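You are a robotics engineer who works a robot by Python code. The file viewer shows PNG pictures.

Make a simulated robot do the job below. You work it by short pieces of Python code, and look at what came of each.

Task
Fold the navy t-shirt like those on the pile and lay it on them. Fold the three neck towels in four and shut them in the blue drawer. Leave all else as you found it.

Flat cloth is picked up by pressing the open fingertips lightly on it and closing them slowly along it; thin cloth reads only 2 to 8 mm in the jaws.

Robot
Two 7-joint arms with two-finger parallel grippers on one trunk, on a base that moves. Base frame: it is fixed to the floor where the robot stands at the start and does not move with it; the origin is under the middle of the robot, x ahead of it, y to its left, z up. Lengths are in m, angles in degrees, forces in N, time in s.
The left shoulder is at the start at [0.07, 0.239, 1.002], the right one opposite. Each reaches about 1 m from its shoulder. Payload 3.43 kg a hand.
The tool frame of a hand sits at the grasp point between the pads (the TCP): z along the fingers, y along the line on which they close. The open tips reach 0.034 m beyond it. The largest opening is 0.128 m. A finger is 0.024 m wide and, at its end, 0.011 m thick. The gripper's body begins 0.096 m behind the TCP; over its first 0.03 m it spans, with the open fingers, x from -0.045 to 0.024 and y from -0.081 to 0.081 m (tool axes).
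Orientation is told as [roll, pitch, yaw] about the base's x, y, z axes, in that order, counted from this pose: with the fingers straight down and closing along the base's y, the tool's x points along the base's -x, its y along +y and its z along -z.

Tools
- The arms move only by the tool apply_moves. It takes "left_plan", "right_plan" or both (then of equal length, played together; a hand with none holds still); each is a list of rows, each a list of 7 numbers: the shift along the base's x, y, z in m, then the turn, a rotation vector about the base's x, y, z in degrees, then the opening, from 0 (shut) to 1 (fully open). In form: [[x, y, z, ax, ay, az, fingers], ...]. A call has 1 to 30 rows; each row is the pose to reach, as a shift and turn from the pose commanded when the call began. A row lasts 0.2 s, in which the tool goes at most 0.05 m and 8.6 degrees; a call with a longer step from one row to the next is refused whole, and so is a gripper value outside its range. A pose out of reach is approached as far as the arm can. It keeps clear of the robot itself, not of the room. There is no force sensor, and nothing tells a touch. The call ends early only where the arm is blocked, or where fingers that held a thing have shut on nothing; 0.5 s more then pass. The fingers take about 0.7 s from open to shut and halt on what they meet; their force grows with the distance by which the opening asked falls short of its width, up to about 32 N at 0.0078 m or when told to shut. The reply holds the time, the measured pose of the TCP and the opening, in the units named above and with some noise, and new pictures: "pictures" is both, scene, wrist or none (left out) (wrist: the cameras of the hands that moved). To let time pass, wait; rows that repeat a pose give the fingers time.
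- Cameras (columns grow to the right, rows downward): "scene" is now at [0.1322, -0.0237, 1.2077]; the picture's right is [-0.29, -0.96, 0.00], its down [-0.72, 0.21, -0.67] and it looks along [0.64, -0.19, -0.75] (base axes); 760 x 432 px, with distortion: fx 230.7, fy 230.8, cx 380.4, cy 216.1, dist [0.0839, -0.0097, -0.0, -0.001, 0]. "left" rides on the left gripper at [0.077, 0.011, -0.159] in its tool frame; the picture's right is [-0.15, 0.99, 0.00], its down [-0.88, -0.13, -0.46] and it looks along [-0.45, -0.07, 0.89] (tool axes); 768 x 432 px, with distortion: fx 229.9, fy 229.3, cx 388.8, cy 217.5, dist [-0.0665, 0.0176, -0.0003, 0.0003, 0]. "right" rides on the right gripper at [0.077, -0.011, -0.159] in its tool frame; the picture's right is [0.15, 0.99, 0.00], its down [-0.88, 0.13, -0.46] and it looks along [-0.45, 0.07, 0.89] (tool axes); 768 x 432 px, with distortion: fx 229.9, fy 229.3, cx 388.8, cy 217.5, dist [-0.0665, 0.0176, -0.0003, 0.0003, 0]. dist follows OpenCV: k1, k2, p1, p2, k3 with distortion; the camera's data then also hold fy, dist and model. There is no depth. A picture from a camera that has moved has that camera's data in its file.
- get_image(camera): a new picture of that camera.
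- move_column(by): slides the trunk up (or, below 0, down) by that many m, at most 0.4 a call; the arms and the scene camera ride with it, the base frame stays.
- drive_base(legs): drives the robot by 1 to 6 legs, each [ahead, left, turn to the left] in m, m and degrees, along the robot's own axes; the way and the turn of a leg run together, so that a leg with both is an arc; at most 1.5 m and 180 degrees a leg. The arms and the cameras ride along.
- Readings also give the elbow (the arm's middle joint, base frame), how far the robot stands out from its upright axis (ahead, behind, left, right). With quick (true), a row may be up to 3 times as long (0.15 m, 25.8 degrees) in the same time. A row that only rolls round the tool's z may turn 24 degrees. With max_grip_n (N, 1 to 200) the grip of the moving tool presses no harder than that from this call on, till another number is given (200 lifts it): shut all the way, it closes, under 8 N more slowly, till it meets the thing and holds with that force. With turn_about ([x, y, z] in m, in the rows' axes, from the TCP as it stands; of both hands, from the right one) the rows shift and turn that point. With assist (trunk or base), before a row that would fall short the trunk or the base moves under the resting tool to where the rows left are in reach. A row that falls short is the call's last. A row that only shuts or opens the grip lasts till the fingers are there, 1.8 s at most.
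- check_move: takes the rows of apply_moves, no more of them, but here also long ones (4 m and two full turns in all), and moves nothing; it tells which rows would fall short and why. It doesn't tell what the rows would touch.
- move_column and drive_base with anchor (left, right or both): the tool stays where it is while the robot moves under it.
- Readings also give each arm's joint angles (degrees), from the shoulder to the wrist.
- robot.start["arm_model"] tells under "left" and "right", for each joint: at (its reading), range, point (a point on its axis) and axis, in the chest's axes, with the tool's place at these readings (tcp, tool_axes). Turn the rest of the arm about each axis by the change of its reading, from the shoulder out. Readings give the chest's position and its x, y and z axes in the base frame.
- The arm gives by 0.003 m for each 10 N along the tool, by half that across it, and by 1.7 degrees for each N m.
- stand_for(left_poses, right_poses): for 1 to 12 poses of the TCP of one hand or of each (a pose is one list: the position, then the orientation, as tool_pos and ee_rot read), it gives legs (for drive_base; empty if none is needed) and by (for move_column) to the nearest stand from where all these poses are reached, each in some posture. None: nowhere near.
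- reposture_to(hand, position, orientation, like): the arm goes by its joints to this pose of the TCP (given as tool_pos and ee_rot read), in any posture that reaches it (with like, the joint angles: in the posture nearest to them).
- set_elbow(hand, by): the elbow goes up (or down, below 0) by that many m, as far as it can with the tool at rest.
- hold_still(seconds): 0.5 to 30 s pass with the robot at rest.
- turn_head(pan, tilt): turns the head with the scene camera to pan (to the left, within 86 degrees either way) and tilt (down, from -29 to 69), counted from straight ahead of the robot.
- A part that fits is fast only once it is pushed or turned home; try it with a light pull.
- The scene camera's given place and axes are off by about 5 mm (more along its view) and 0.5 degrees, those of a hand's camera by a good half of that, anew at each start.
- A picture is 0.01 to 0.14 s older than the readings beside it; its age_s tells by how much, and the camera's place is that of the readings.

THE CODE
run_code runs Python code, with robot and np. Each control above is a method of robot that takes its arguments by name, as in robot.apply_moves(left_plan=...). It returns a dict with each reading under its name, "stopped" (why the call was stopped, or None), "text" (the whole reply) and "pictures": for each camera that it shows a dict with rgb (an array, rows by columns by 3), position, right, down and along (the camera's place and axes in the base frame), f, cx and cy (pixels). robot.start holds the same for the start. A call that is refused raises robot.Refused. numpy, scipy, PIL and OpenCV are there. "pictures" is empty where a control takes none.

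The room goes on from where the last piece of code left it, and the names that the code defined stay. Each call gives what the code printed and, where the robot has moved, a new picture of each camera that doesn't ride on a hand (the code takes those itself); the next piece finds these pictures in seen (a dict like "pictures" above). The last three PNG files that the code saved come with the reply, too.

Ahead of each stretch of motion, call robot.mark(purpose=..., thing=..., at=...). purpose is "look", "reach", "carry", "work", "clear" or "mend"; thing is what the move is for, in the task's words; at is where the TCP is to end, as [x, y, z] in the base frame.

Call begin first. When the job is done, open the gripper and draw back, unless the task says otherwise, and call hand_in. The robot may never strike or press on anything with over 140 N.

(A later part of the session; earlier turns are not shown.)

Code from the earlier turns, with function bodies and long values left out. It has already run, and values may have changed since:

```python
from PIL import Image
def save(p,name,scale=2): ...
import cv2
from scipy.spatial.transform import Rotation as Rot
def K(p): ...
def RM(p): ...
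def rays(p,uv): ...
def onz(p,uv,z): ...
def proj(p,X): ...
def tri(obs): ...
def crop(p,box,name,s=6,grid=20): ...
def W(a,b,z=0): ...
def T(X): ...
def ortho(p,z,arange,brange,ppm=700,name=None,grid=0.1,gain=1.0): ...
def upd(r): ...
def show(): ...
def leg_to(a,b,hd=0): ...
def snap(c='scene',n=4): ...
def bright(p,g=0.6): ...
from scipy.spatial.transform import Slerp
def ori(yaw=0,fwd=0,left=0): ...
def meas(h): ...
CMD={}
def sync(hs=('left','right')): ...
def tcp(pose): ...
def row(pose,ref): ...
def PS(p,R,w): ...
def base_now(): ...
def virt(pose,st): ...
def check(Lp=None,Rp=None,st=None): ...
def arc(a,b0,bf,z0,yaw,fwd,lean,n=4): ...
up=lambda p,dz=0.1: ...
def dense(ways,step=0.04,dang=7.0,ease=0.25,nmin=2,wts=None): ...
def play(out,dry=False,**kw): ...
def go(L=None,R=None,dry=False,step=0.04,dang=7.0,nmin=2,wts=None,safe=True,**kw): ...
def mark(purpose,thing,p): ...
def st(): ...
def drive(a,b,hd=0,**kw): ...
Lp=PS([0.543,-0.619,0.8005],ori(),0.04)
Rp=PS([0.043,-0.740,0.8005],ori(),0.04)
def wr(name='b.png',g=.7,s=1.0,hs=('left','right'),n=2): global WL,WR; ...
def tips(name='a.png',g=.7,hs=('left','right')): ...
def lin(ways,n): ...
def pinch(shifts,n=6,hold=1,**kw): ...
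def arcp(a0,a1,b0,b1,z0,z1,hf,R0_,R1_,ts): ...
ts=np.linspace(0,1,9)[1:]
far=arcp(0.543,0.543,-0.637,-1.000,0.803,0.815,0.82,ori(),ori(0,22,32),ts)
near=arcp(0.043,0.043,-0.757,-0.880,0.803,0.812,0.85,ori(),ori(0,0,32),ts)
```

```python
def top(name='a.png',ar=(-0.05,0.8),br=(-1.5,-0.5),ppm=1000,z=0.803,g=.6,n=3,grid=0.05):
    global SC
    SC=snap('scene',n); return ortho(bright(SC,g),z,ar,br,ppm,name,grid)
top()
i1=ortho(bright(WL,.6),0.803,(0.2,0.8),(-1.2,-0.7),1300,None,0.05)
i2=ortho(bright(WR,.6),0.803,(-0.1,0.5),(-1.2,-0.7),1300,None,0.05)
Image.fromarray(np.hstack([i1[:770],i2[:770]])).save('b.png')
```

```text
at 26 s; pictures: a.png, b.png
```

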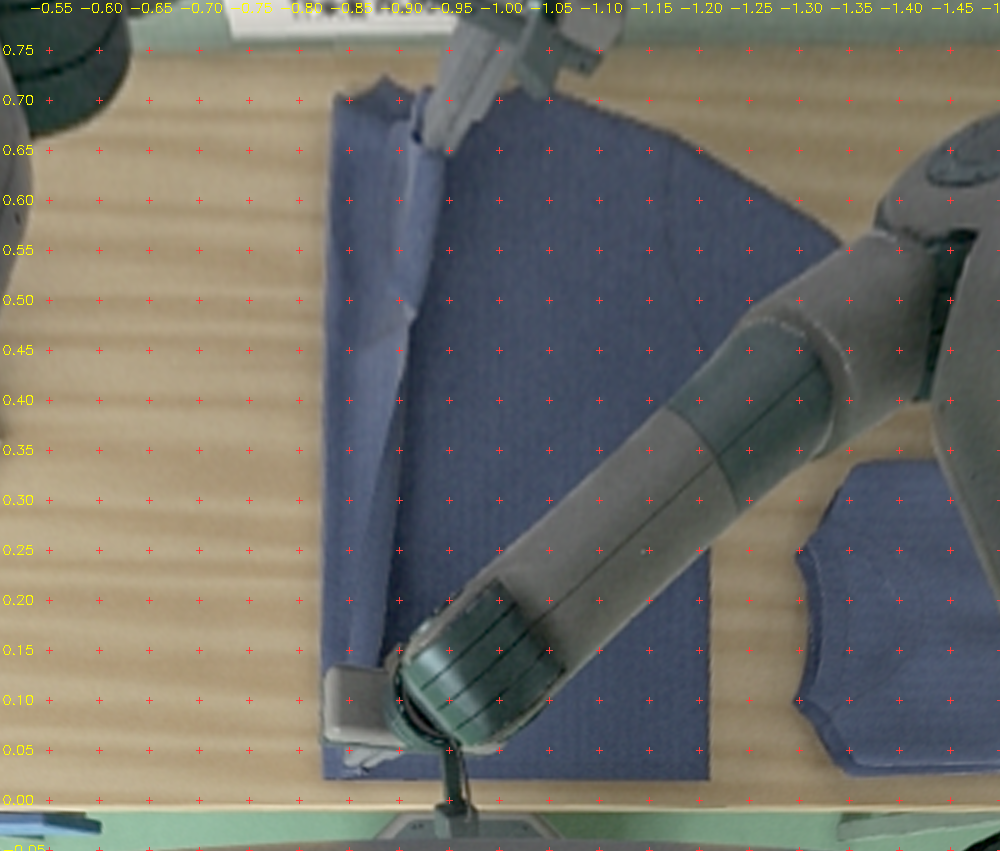

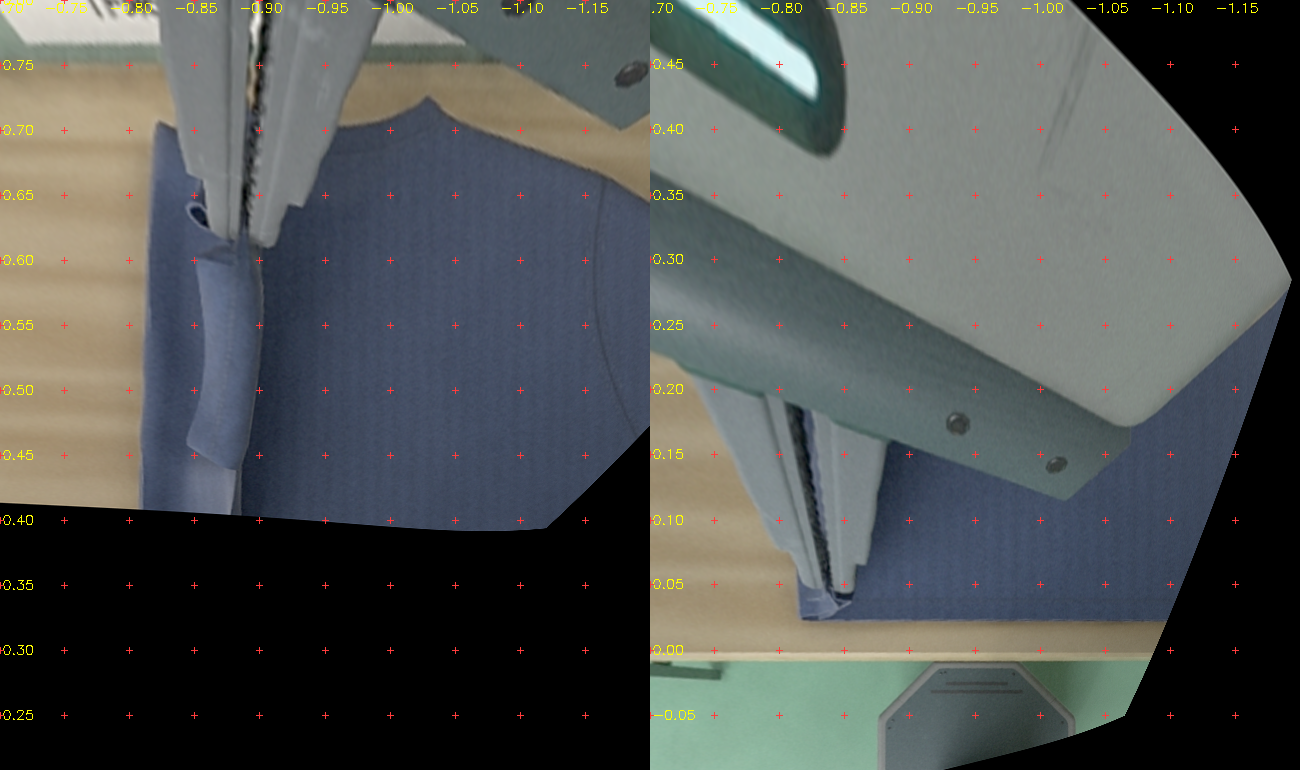

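```python
far2=[PS([0.543,-0.978,0.868],ori(0,24,28),0),PS([0.543,-0.997,0.818],ori(0,28,30),0)]
near2=[PS([0.043,-0.872,0.829],ori(0,0,29),0),PS([0.043,-0.878,0.812],ori(0,0,34),0)]
go(far2,near2,dry=True,step=0.03)
mark('work','navy t-shirt',far2[-1])
go(far2,near2,step=0.03); st()
# open: the lower finger slides away from the fold, the upper one stays
Lo=PS([0.543,-1.012,0.822],ori(0,28,30),0.03); Ro=PS([0.043,-0.893,0.819],ori(0,0,34),0.03)
Lu=PS([0.52,-1.03,0.87],ori(0,28,25),0.04); Ru=PS([0.043,-0.93,0.865],ori(0,0,28),0.04)
go([Lo,Lu],[Ro,Ru],dry=True)
mark('clear','navy t-shirt',Lu)
go([Lo,Lu],[Ro,Ru],wts=[3,2]); st(); wr(); top()
```

```text
5 rows: every row is in reach
left tip [ 0.5427 -0.9964  0.8188] cmd-meas mm [ 0.3 -0.6 -0.8] dir [ 0.45  0.48 -0.75] w 0.0032 j [70.7, -16.6, -110.2, 40.1, 49.2, -83.2, 70.9]
right tip [ 0.0428 -0.878   0.8132] cmd-meas mm [ 0.2 -0.  -1.2] dir [-0.    0.56 -0.83] w 0.0041 j [59.3, 19.9, -117.6, 135.1, -158.3, 59.6, -49.8]
base [-0.209 -0.963  0.1    1.302] t 27.3 stopped None
3 rows: right hand would fall short: row 3 (row 3: joint 4 at its end (1 is at the shoulder); short by 0.009 m and 1.0 degrees; the last pose is in reach with the trunk moved by 0.05 m; with assist the robot looks for a place from which the rows are in reach)
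Traceback (most recent call last):
  File "code16", line 12, in <module>
    go([Lo,Lu],[Ro,Ru],wts=[3,2]); st(); wr(); top()
    ~~^^^^^^^^^^^^^^^^^^^^^^^^^^^
  File "code10", line 50, in go
    if 'every row is in reach' not in c['text']: raise RuntimeError('%d rows: '%N+c['text'])
                                                 ^^^^^^^^^^^^^^^^^^^^^^^^^^^^^^^^^^^^^^^^^^^
RuntimeError: 6 rows: right hand would fall short: row 6 (row 6: joint 4 at its end (1 is at the shoulder); short by 0.009 m and 1.0 degrees; the last pose is in reach with the trunk moved by 0.05 m; with assist the robot looks for a place from which the rows are in reach)
at 27 s; pictures: scene
```

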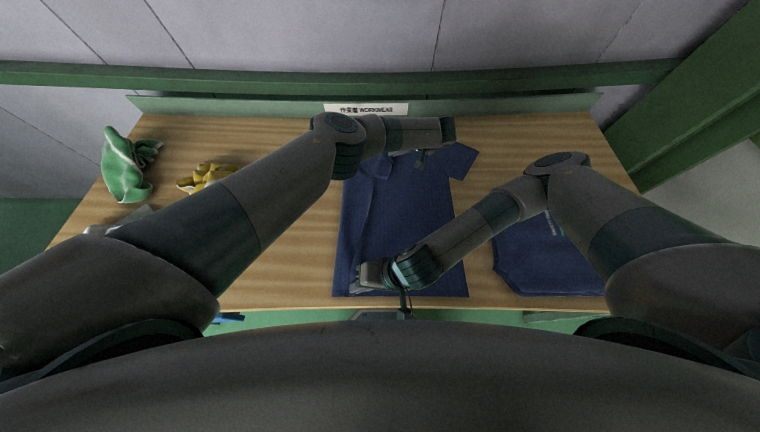

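```python
Ru=PS([0.07,-0.925,0.865],ori(0,-8,24),0.04)
mark('clear','navy t-shirt',Lu)
go([Lo,Lu],[Ro,Ru],wts=[3,2]); st(); wr(); top()
```

```text
left tip [ 0.5192 -1.0297  0.8705] cmd-meas mm [ 0.8 -0.3 -0.5] dir [ 0.46  0.41 -0.79] w 0.0384 j [76.6, -12.9, -107.3, 55.7, 52.3, -88.2, 77.6]
right tip [ 0.0692 -0.9255  0.8658] cmd-meas mm [ 0.8  0.5 -0.8] dir [-0.14  0.4  -0.91] w 0.0389 j [75.0, 21.0, -115.3, 137.4, -129.5, 56.7, -55.2]
base [-0.209 -0.963  0.1    1.302] t 29.3 stopped None
at 29 s; pictures: scene, b.png, a.png
```

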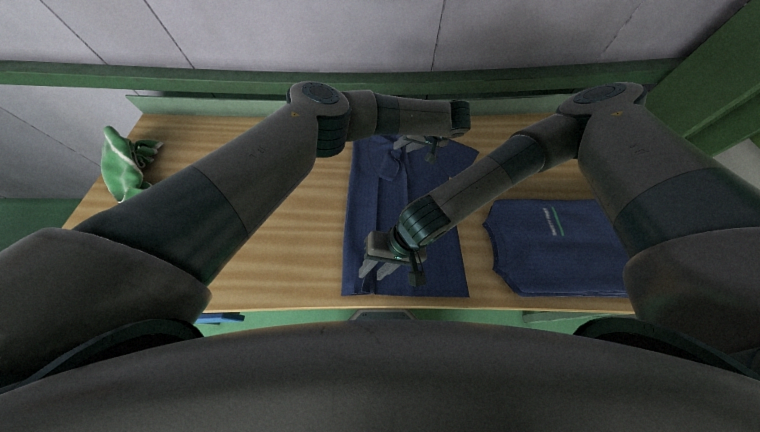

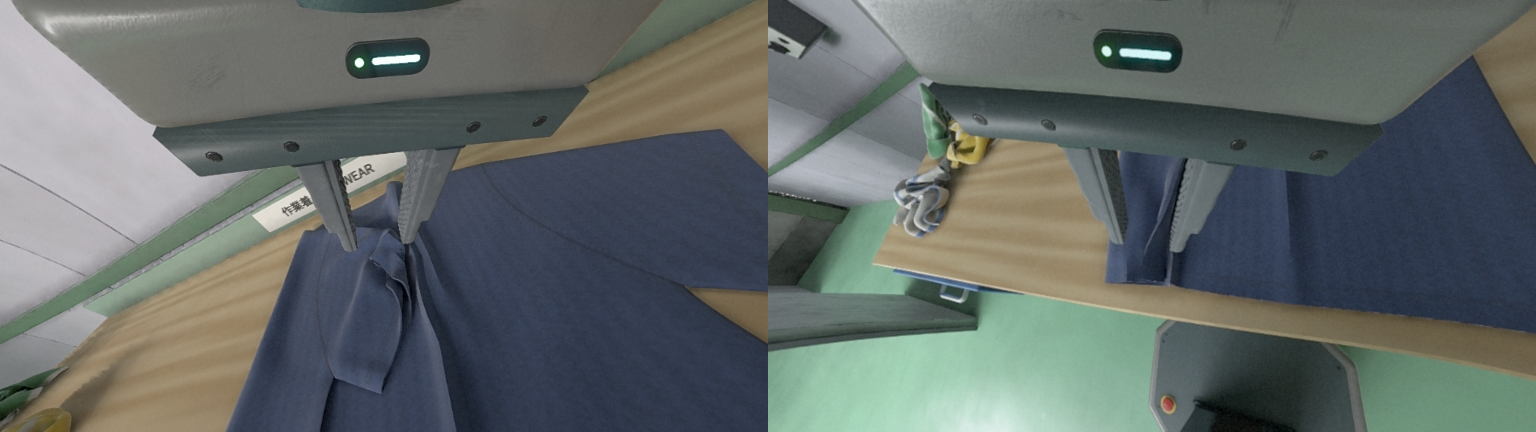

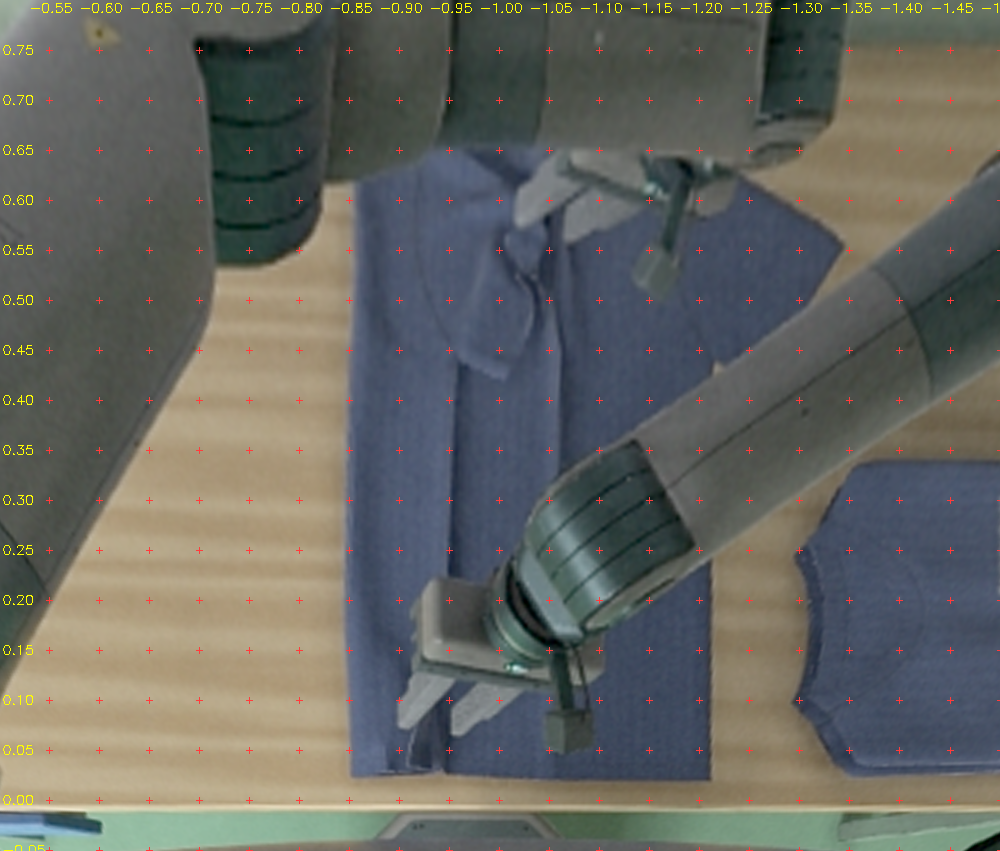

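```python
Lw=[PS([0.38,-0.95,0.93],ori(0,12,10),0.04),PS([0.17,-1.02,0.93],ori(),0.04),PS([0.045,-1.174,0.85],ori(),0.04)]
Rw=[PS([0.16,-1.14,0.93],ori(0,-4,8),0.04),PS([0.38,-1.29,0.93],ori(),0.04),PS([0.54,-1.296,0.85],ori(),0.04)]
go(Lw,Rw,dry=True)
mark('reach','navy t-shirt',Rw[-1])
go(Lw,Rw); st(); wr(); top()
i1=ortho(bright(WL,.6),0.803,(-0.05,0.2),(-1.3,-0.8),1500,None,0.05)
i2=ortho(bright(WR,.6),0.803,(0.35,0.75),(-1.38,-0.78),1500,None,0.05)
im=np.zeros((600,1660,3),np.uint8); im[:i1.shape[0],:i1.shape[1]]=i1; im[:600,755:755+i2.shape[1]]=i2[:600]; Image.fromarray(im).save('c.png')
```

```text
19 rows: every row is in reach
left tip [ 0.0441 -1.174   0.8508] cmd-meas mm [ 0.9 -0.  -0.8] dir [ 0.  0. -1.] w 0.0384 j [62.2, -17.4, -101.9, 106.3, 63.6, -94.7, 125.3]
right tip [ 0.5394 -1.2962  0.8507] cmd-meas mm [ 0.6  0.2 -0.7] dir [-0.  0. -1.] w 0.0389 j [86.8, 30.2, -117.9, 57.2, -75.5, 63.8, -155.7]
base [-0.209 -0.963  0.1    1.302] t 34.4 stopped None
at 34 s; pictures: scene, b.png, a.png, c.png
```

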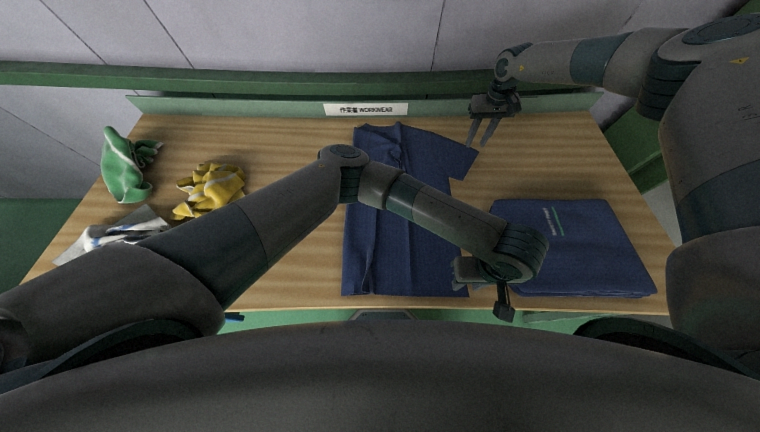

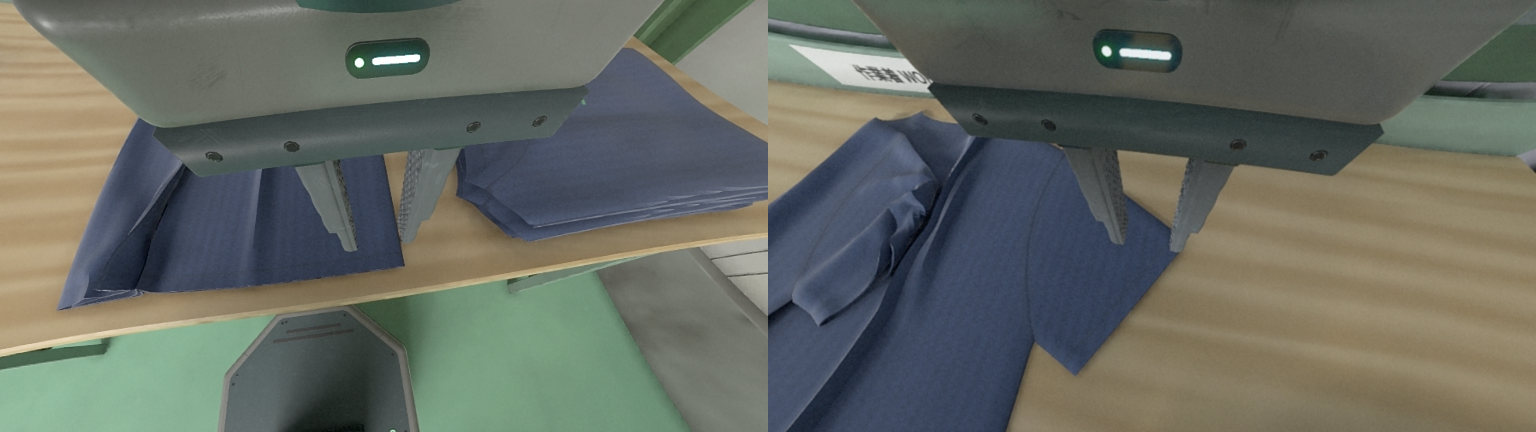

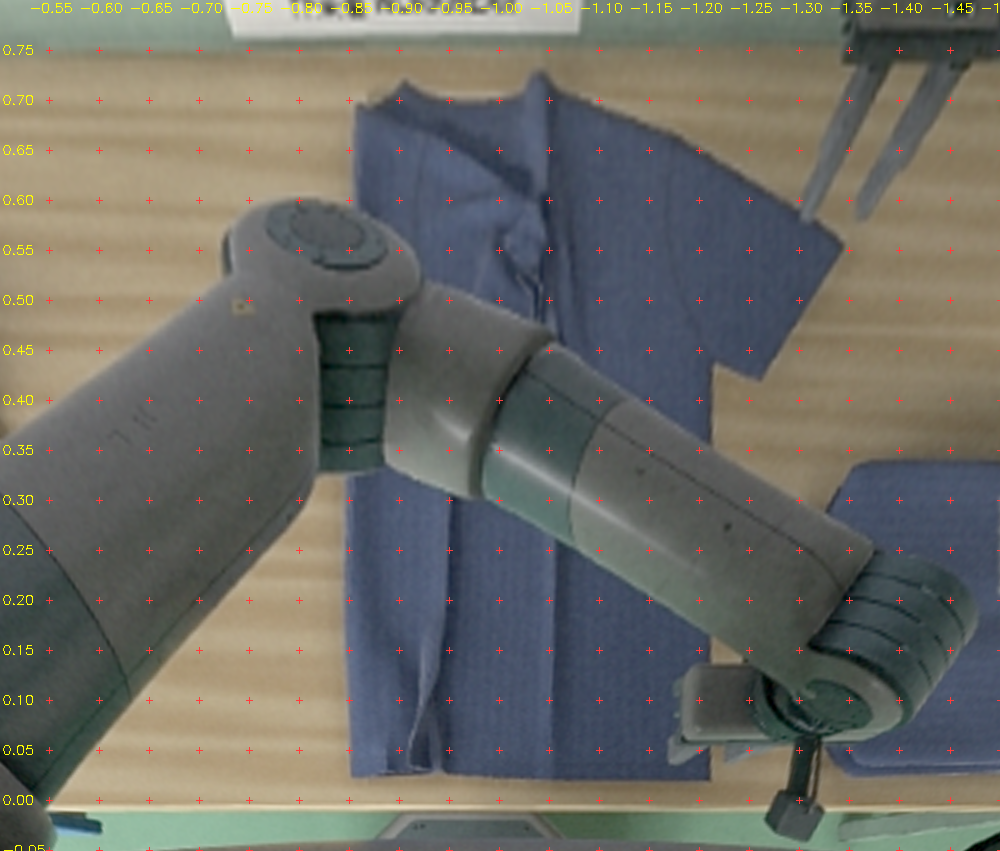

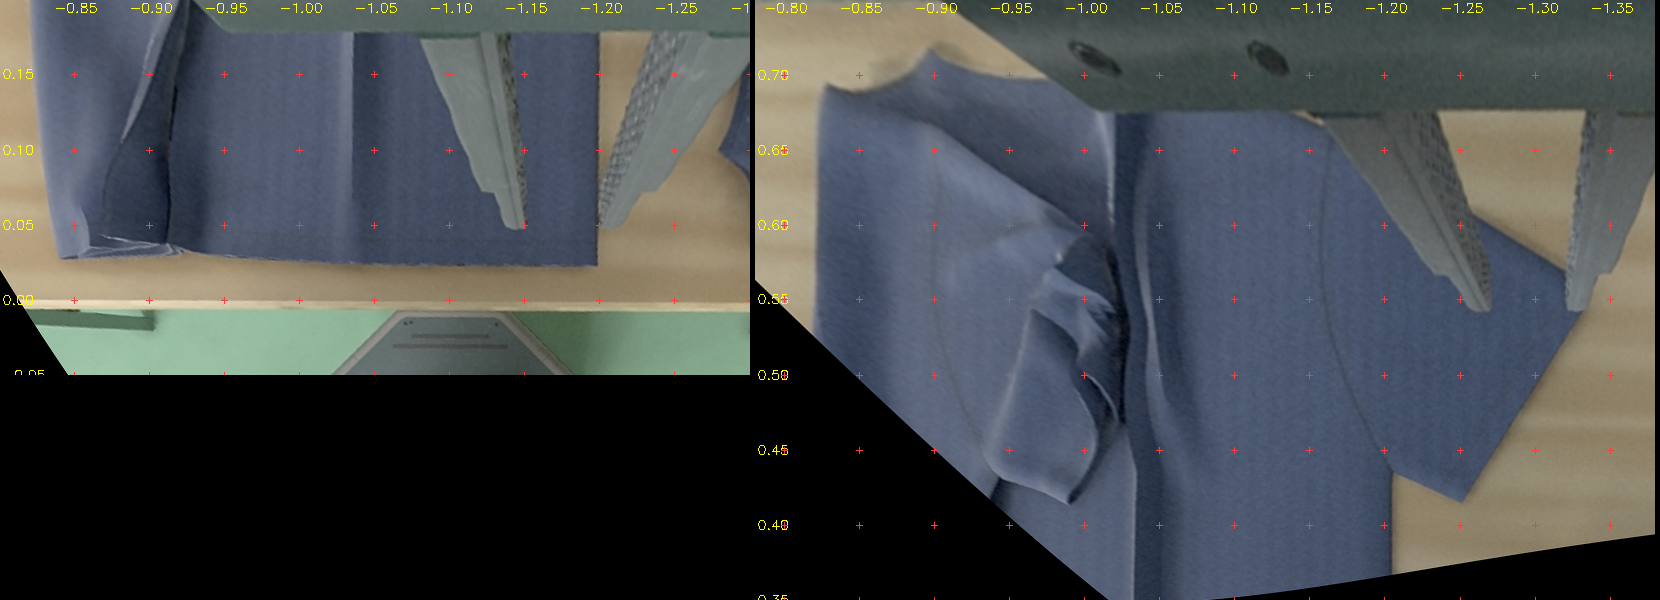

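```python
Lp=PS([0.040,-1.172,0.8012],ori(),0.034); Rp=PS([0.545,-1.298,0.8015],ori(),0.034)
mark('reach','navy t-shirt',Rp)
go([Lp],[Rp],step=0.015); st()
mark('work','navy t-shirt',PS([0.545,-1.31,0.808],ori(),0))
pinch({'left':[0,0.012,0],'right':[0,0.012,0]},n=5); st()
go([PS([0.040,-1.185,0.808],ori(),0)],[PS([0.545,-1.314,0.808],ori(),0)],step=0.01); st()
wr(); top()
```

```text
left tip [ 0.0393 -1.1714  0.803 ] cmd-meas mm [ 0.7 -0.6 -1.8] dir [-0.  0. -1.] w 0.0325 j [59.0, -16.8, -106.6, 102.7, 59.7, -90.6, 123.7]
right tip [ 0.5446 -1.2981  0.8024] cmd-meas mm [ 0.4  0.1 -0.9] dir [ 0.  0. -1.] w 0.033 j [81.1, 27.2, -116.6, 49.3, -75.0, 61.5, -160.0]
base [-0.209 -0.963  0.1    1.303] t 35.9 stopped None
left tip [ 0.0386 -1.1609  0.8029] cmd-meas mm [ 1.4  0.9 -1.7] dir [-0. -0. -1.] w 0.0061 j [59.0, -15.3, -106.8, 104.9, 59.1, -90.6, 124.4]
right tip [ 0.5444 -1.2859  0.8027] cmd-meas mm [ 0.6 -0.1 -1.2] dir [-0. -0. -1.] w 0.0036 j [81.3, 26.4, -116.8, 49.9, -75.5, 61.6, -158.4]
base [-0.209 -0.963  0.1    1.303] t 37.3 stopped None
left tip [ 0.039  -1.1844  0.8089] cmd-meas mm [ 1.  -0.6 -0.9] dir [ 0.  0. -1.] w 0.0043 j [58.9, -18.4, -105.9, 101.1, 59.9, -91.4, 123.4]
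right tip [ 0.5443 -1.3136  0.809 ] cmd-meas mm [ 0.7 -0.4 -1. ] dir [-0.  0. -1.] w 0.0036 j [81.5, 28.5, -116.1, 49.2, -75.2, 62.4, -161.3]
base [-0.209 -0.963  0.1    1.303] t 38.9 stopped None
at 39 s; pictures: scene, b.png, a.png
```

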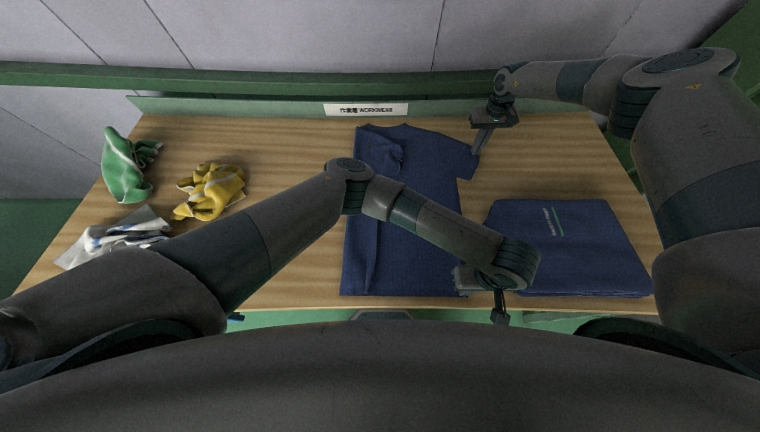

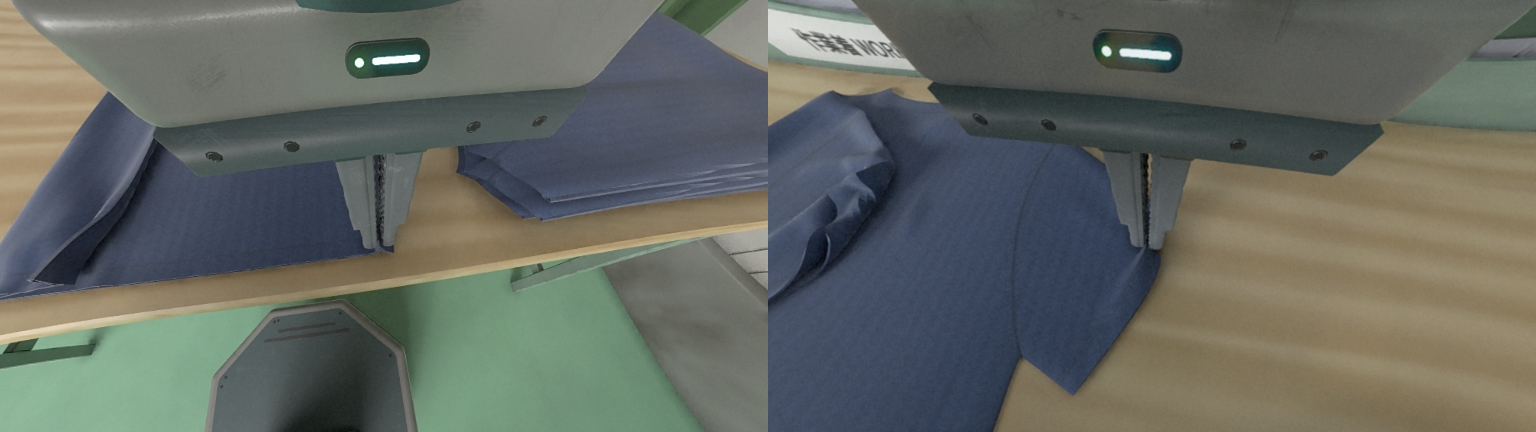

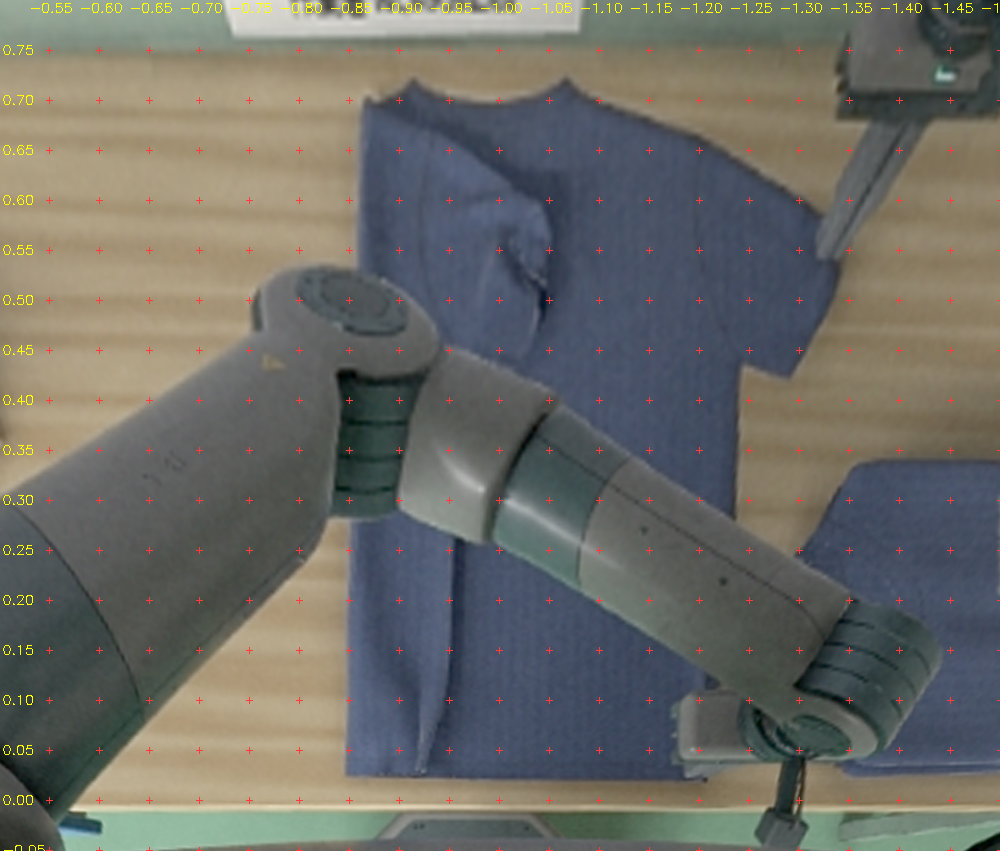

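```python
far=arcp(0.545,0.545,-1.314,-0.943,0.809,0.835,0.80,ori(),ori(0,24,-22),ts)
near=arcp(0.040,0.042,-1.185,-1.052,0.808,0.818,0.80,ori(),ori(0,0,-22),ts)
go(near,far,dry=True,step=0.03)
mark('work','navy t-shirt',far[-1])
go(near,far,step=0.03); st(); wr(); tips('c.png'); top()
```

```text
18 rows: every row is in reach
left tip [ 0.0412 -1.052   0.8182] cmd-meas mm [ 0.8 -0.  -0.2] dir [-0.   -0.37 -0.93] w 0.0043 j [57.1, 12.0, -109.3, 133.5, 36.4, -77.5, 126.3]
right tip [ 0.5445 -0.9432  0.8355] cmd-meas mm [ 0.5  0.2 -0.5] dir [ 0.4  -0.36 -0.84] w 0.0034 j [81.9, -10.6, -122.7, 53.5, -110.2, 73.0, -103.3]
base [-0.209 -0.963  0.1    1.302] t 43.8 stopped None
at 44 s; pictures: scene, b.png, c.png, a.png
```

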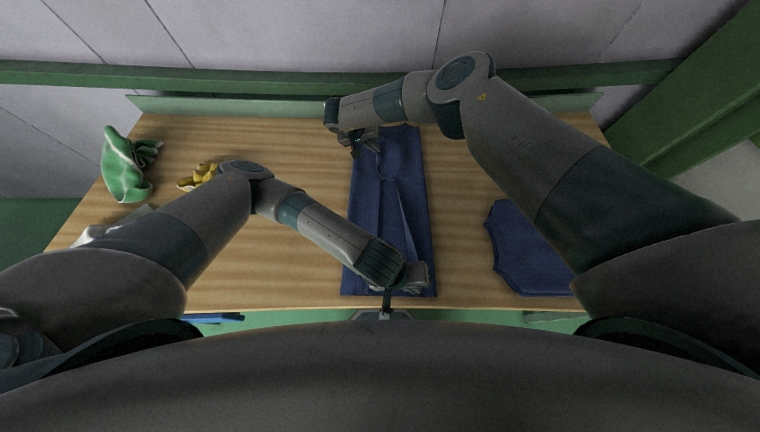

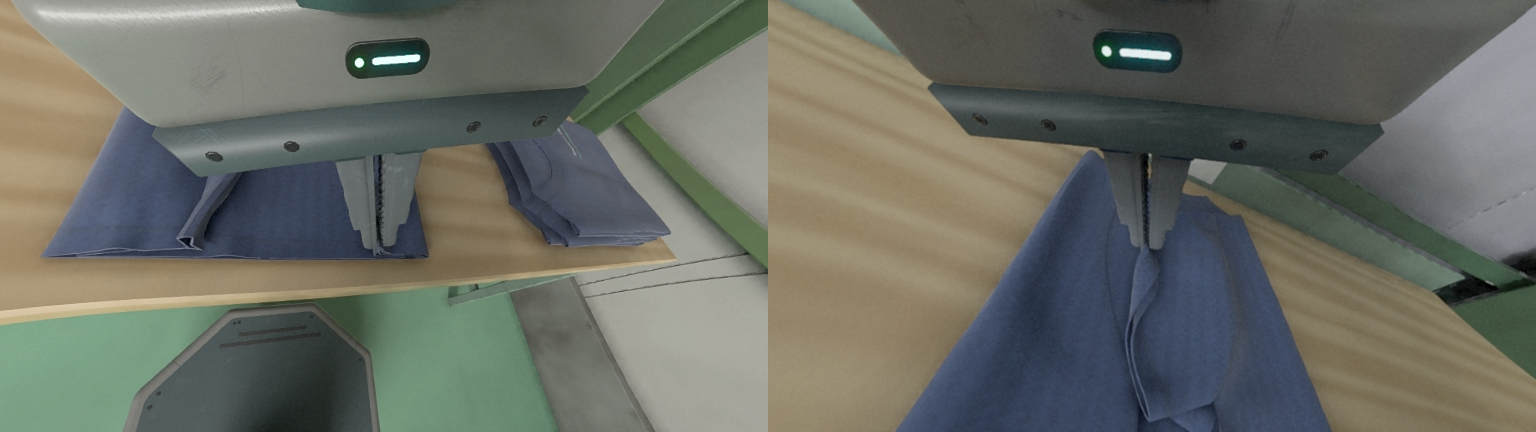

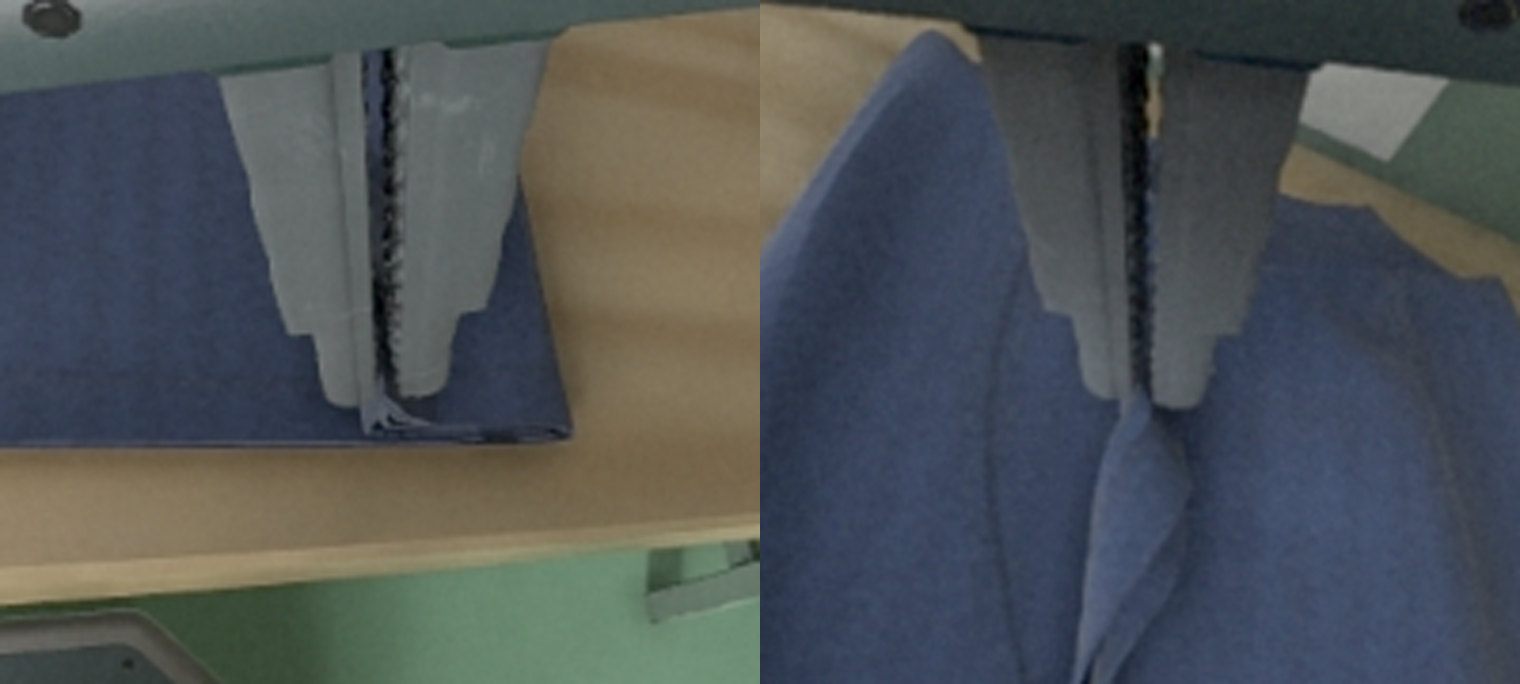

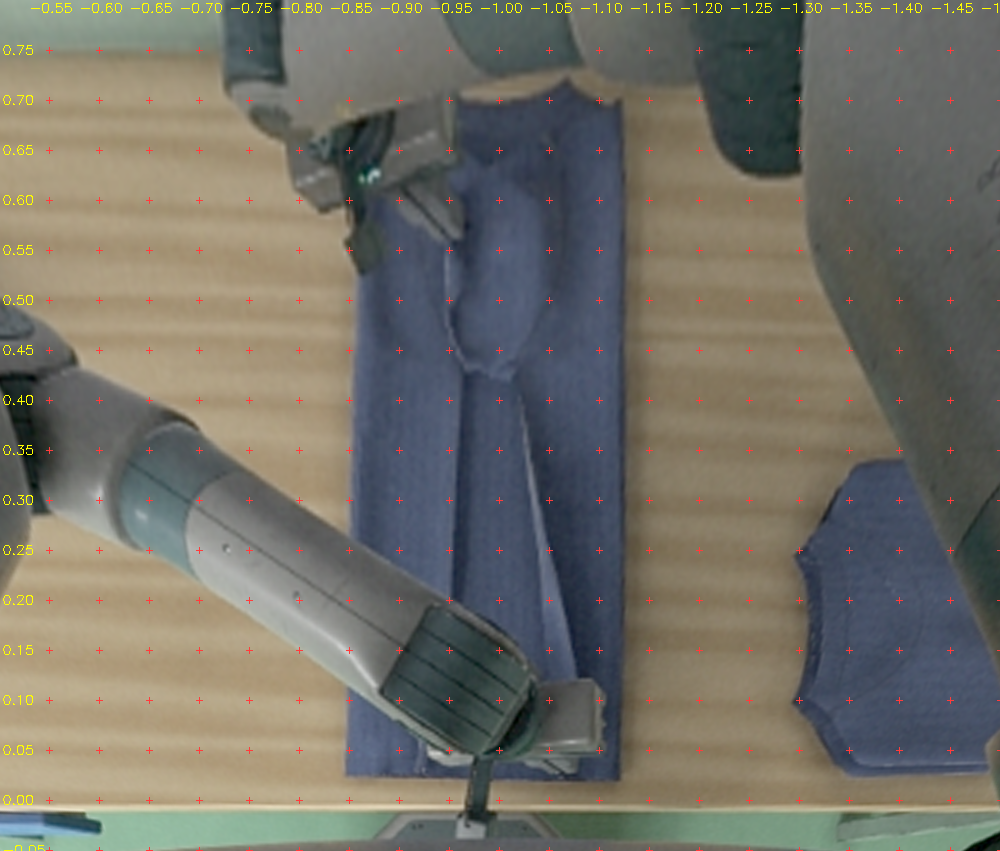

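```python
Lw=[PS([0.042,-1.052,0.8135],ori(0,0,-8),0.03),PS([0.042,-0.995,0.8125],ori(0,0,0),0.03),PS([0.07,-0.94,0.87],ori(0,0,0),0.04)]
Rw=[PS([0.54,-0.943,0.832],ori(0,24,-12),0.03),PS([0.535,-0.885,0.824],ori(0,27,-2),0.03),PS([0.52,-0.87,0.88],ori(0,27,0),0.04)]
go(Lw,Rw,dry=True)
mark('clear','navy t-shirt',Rw[-1])
go(Lw,Rw,wts=[2,2.5,1.3]); st(); wr(); top()
```

```text
7 rows: every row is in reach
left tip [ 0.0694 -0.9396  0.8705] cmd-meas mm [ 0.6 -0.4 -0.5] dir [-0. -0. -1.] w 0.0384 j [67.9, 12.9, -104.8, 139.2, 61.2, -94.0, 128.4]
right tip [ 0.5191 -0.8699  0.8811] cmd-meas mm [ 0.9 -0.1 -1.1] dir [ 0.45 -0.   -0.89] w 0.0406 j [87.3, -1.9, -115.8, 74.6, -116.1, 61.3, -90.0]
base [-0.209 -0.963  0.1    1.302] t 47.4 stopped None
at 47 s; pictures: scene, b.png, a.png
```

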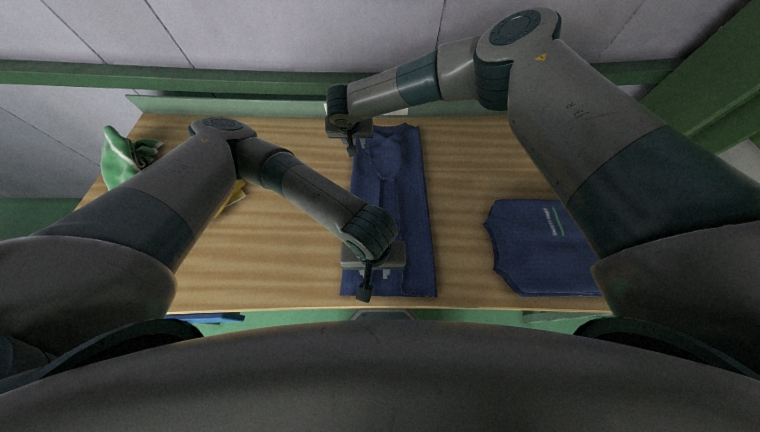

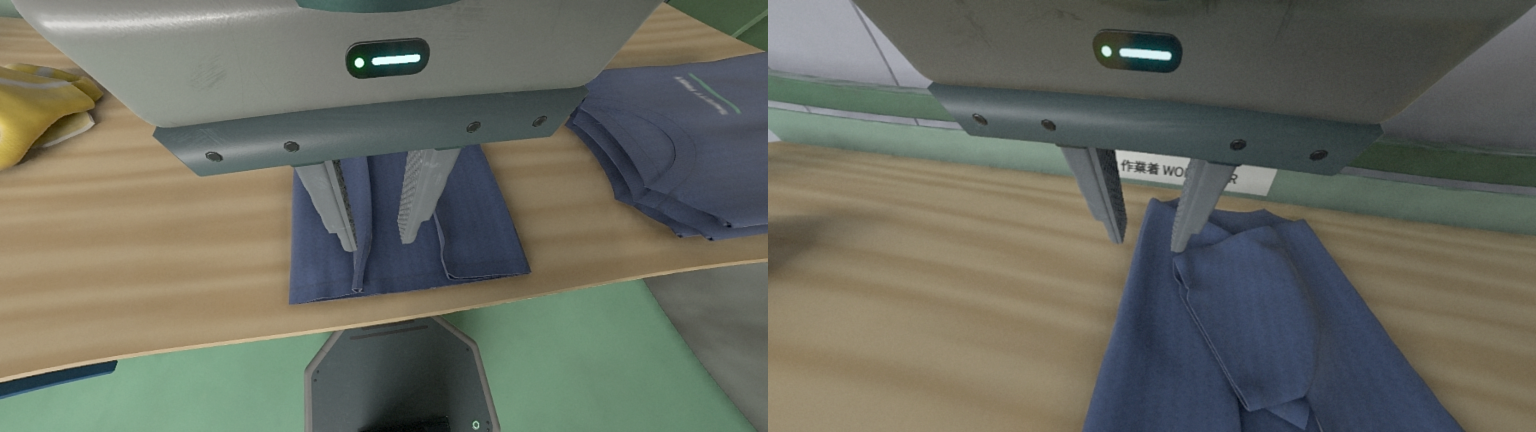

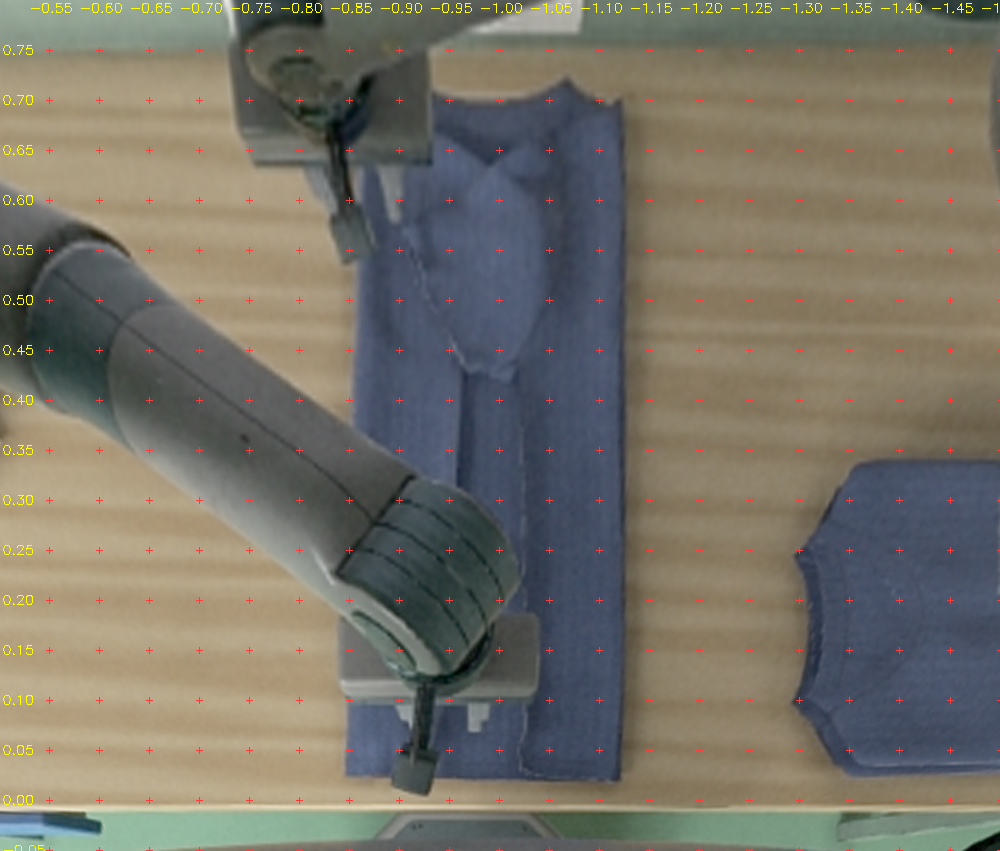

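```python
ortho(bright(WL,.6),0.805,(-0.05,0.25),(-1.2,-0.8),2500,'a.png',0.05)
def yo(fwd=0,left=0,yaw=-90): return ori(yaw,fwd,left)
for stn in [(-0.209,-0.963,0,1.302),(-0.209,-0.963,0,1.2),(-0.18,-0.98,0,1.2),(-0.18,-0.98,0,1.25)]:
    for a in (0.61,):
        r=check([PS([0.4,-0.85,0.92],ori(-45),0.04),PS([a,-0.87,0.85],yo(),0.04),PS([a,-0.87,0.80],yo(),0.04)],[PS([0.45,-1.1,0.92],ori(-45),0.04),PS([a,-1.10,0.85],yo(),0.04),PS([a,-1.10,0.80],yo(),0.04)],stn); print(stn,a,r['text'][:400])
```

```text
(-0.209, -0.963, 0, 1.302) 0.61 left hand would fall short: row 2, 3 (row 2: the arm is stretched; short by 0.016 m and 3.0 degrees; the last pose is in reach with the trunk moved by -0.15 m; with assist the robot looks for a place from which the rows are in reach)
right hand would fall short: row 2, 3 (row 2: the arm is stretched; short by 0.009 m and 2.0 degrees; the last pose is in reach with the trunk moved by -0.1 m; with a
(-0.209, -0.963, 0, 1.2) 0.61 left hand would fall short: row 3 (row 3: the arm is stretched; short by 0.02 m and 0.0 degrees; the last pose is in reach with the trunk moved by -0.05 m; with assist the robot looks for a place from which the rows are in reach)
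(-0.18, -0.98, 0, 1.2) 0.61 every row is in reach
(-0.18, -0.98, 0, 1.25) 0.61 every row is in reach
at 47 s; pictures: scene, a.png
```

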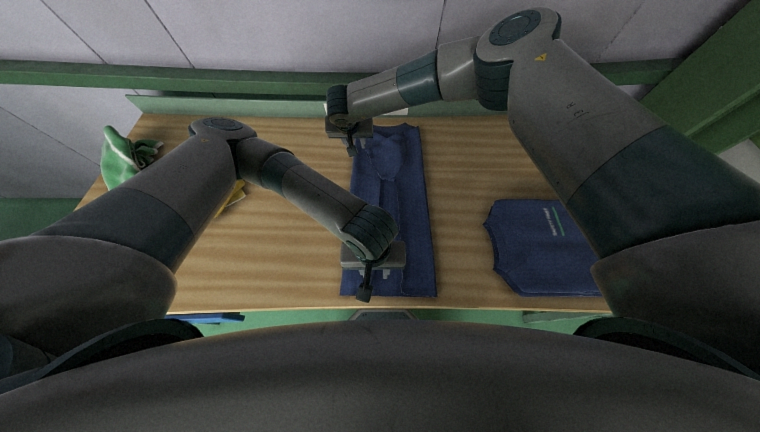

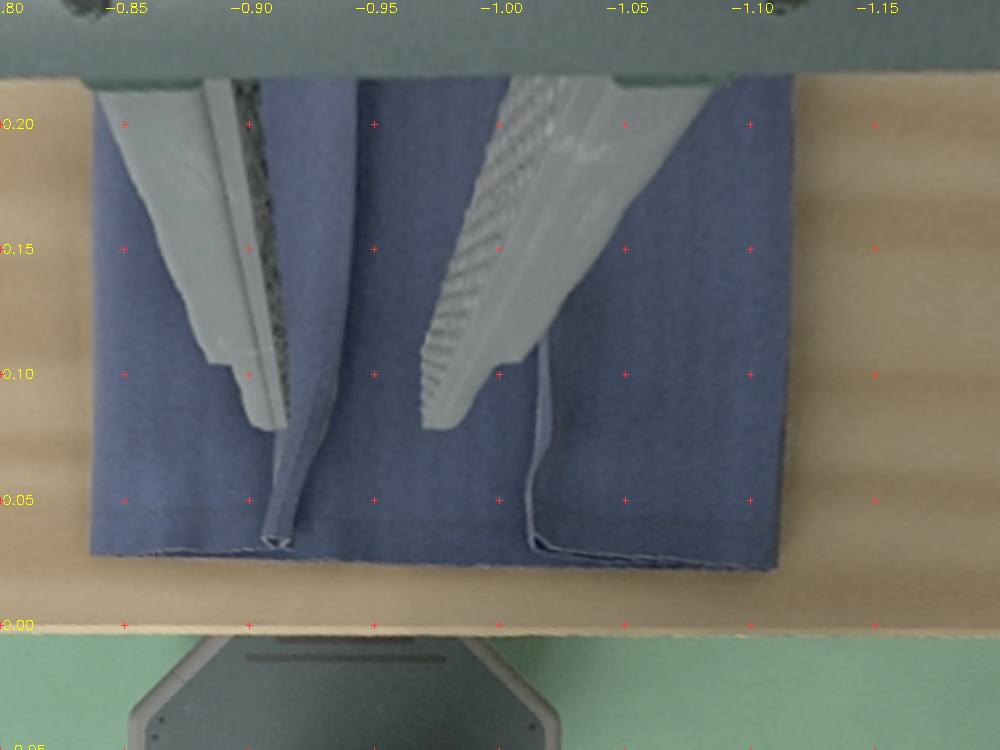

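```python
Lw=[PS([0.05,-0.875,0.845],ori(),0.03),PS([0.045,-0.868,0.8125],ori(),0.03),PS([0.05,-0.935,0.8115],ori(),0.03),PS([0.082,-0.974,0.8115],ori(),0.03),PS([0.085,-0.975,0.8018],ori(),0.03)]
Rw=[PS([0.50,-0.92,0.91],ori(-12,22),0.04),PS([0.50,-0.97,0.91],ori(-25,17),0.04),PS([0.50,-1.03,0.91],ori(-50,10),0.04),PS([0.50,-1.08,0.91],ori(-68,5),0.04),PS([0.50,-1.10,0.91],ori(-75,3),0.04)]
go(Lw,Rw,dry=True)
mark('work','navy t-shirt',Lw[-1])
go(Lw,Rw,wts=[1,1.2,1,1,1.5]); st()
mark('work','navy t-shirt',PS([0.028,-0.975,0.8018],ori(),0.03))
go([PS([0.028,-0.975,0.8018],ori(),0.03)],step=0.015); st()
wr(); top()
```

```text
12 rows: left hand would fall short: row 2 (row 2: joint 4 at its end (1 is at the shoulder); short by 0.011 m and 0.0 degrees; another posture of the arm reaches the last pose; with assist the robot looks for a place from which the rows are in reach)
Traceback (most recent call last):
  File "code23", line 6, in <module>
    go(Lw,Rw,wts=[1,1.2,1,1,1.5]); st()
    ~~^^^^^^^^^^^^^^^^^^^^^^^^^^^
  File "code10", line 50, in go
    if 'every row is in reach' not in c['text']: raise RuntimeError('%d rows: '%N+c['text'])
                                                 ^^^^^^^^^^^^^^^^^^^^^^^^^^^^^^^^^^^^^^^^^^^
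RuntimeError: 13 rows: left hand would fall short: row 2 (row 2: joint 4 at its end (1 is at the shoulder); short by 0.011 m and 0.0 degrees; another posture of the arm reaches the last pose; with assist the robot looks for a place from which the rows are in reach)
at 47 s; pictures: scene
```

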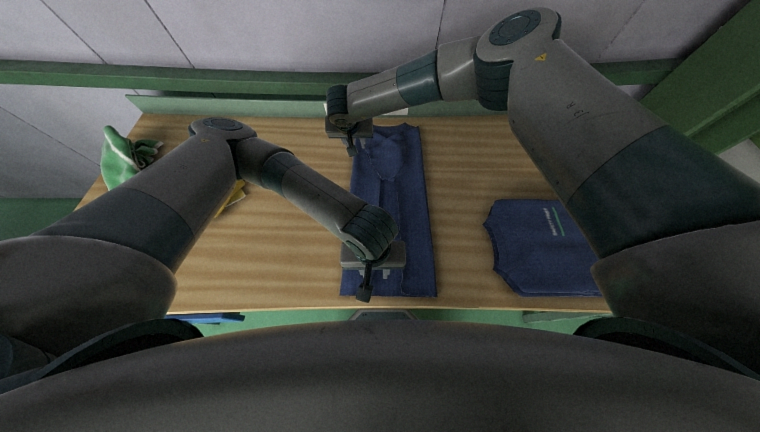

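```python
Lw=[PS([0.052,-0.878,0.84],ori(0,-9),0.03),PS([0.045,-0.868,0.8135],ori(0,-9),0.03),PS([0.05,-0.935,0.8125],ori(0,-6),0.03),PS([0.082,-0.974,0.8115],ori(),0.03),PS([0.085,-0.975,0.8018],ori(),0.03)]
mark('work','navy t-shirt',Lw[-1])
go(Lw,Rw,wts=[1,1.2,1,1,1.5]); st()
mark('work','navy t-shirt',PS([0.028,-0.975,0.8018],ori(),0.03))
go([PS([0.028,-0.975,0.8018],ori(),0.03)],step=0.015); st()
wr(); top()
```

```text
left tip [ 0.0838 -0.976   0.8063] cmd-meas mm [ 1.2  1.  -4.5] dir [-0.   -0.01 -1.  ] w 0.0303 j [62.7, 10.5, -108.1, 127.9, 54.7, -89.5, 121.7]
right tip [ 0.4992 -1.1003  0.911 ] cmd-meas mm [ 0.8  0.3 -1. ] dir [ 0.05  0.   -1.  ] w 0.0406 j [87.0, 23.6, -104.1, 77.4, -92.0, 72.7, -50.1]
base [-0.209 -0.963  0.1    1.302] t 51.1 stopped None
left tip [ 0.0294 -0.9764  0.8061] cmd-meas mm [-1.4  1.4 -4.3] dir [ 0.01 -0.01 -1.  ] w 0.0304 j [58.9, 6.9, -111.2, 132.9, 50.4, -94.7, 130.4]
right tip [ 0.4996 -1.0999  0.9109] cmd-meas mm [ 0.4 -0.1 -0.9] dir [ 0.05  0.   -1.  ] w 0.0406 j [87.0, 23.5, -104.1, 77.5, -92.0, 72.7, -50.0]
base [-0.209 -0.963  0.1    1.302] t 53.2 stopped None
at 53 s; pictures: scene, b.png, a.png
```

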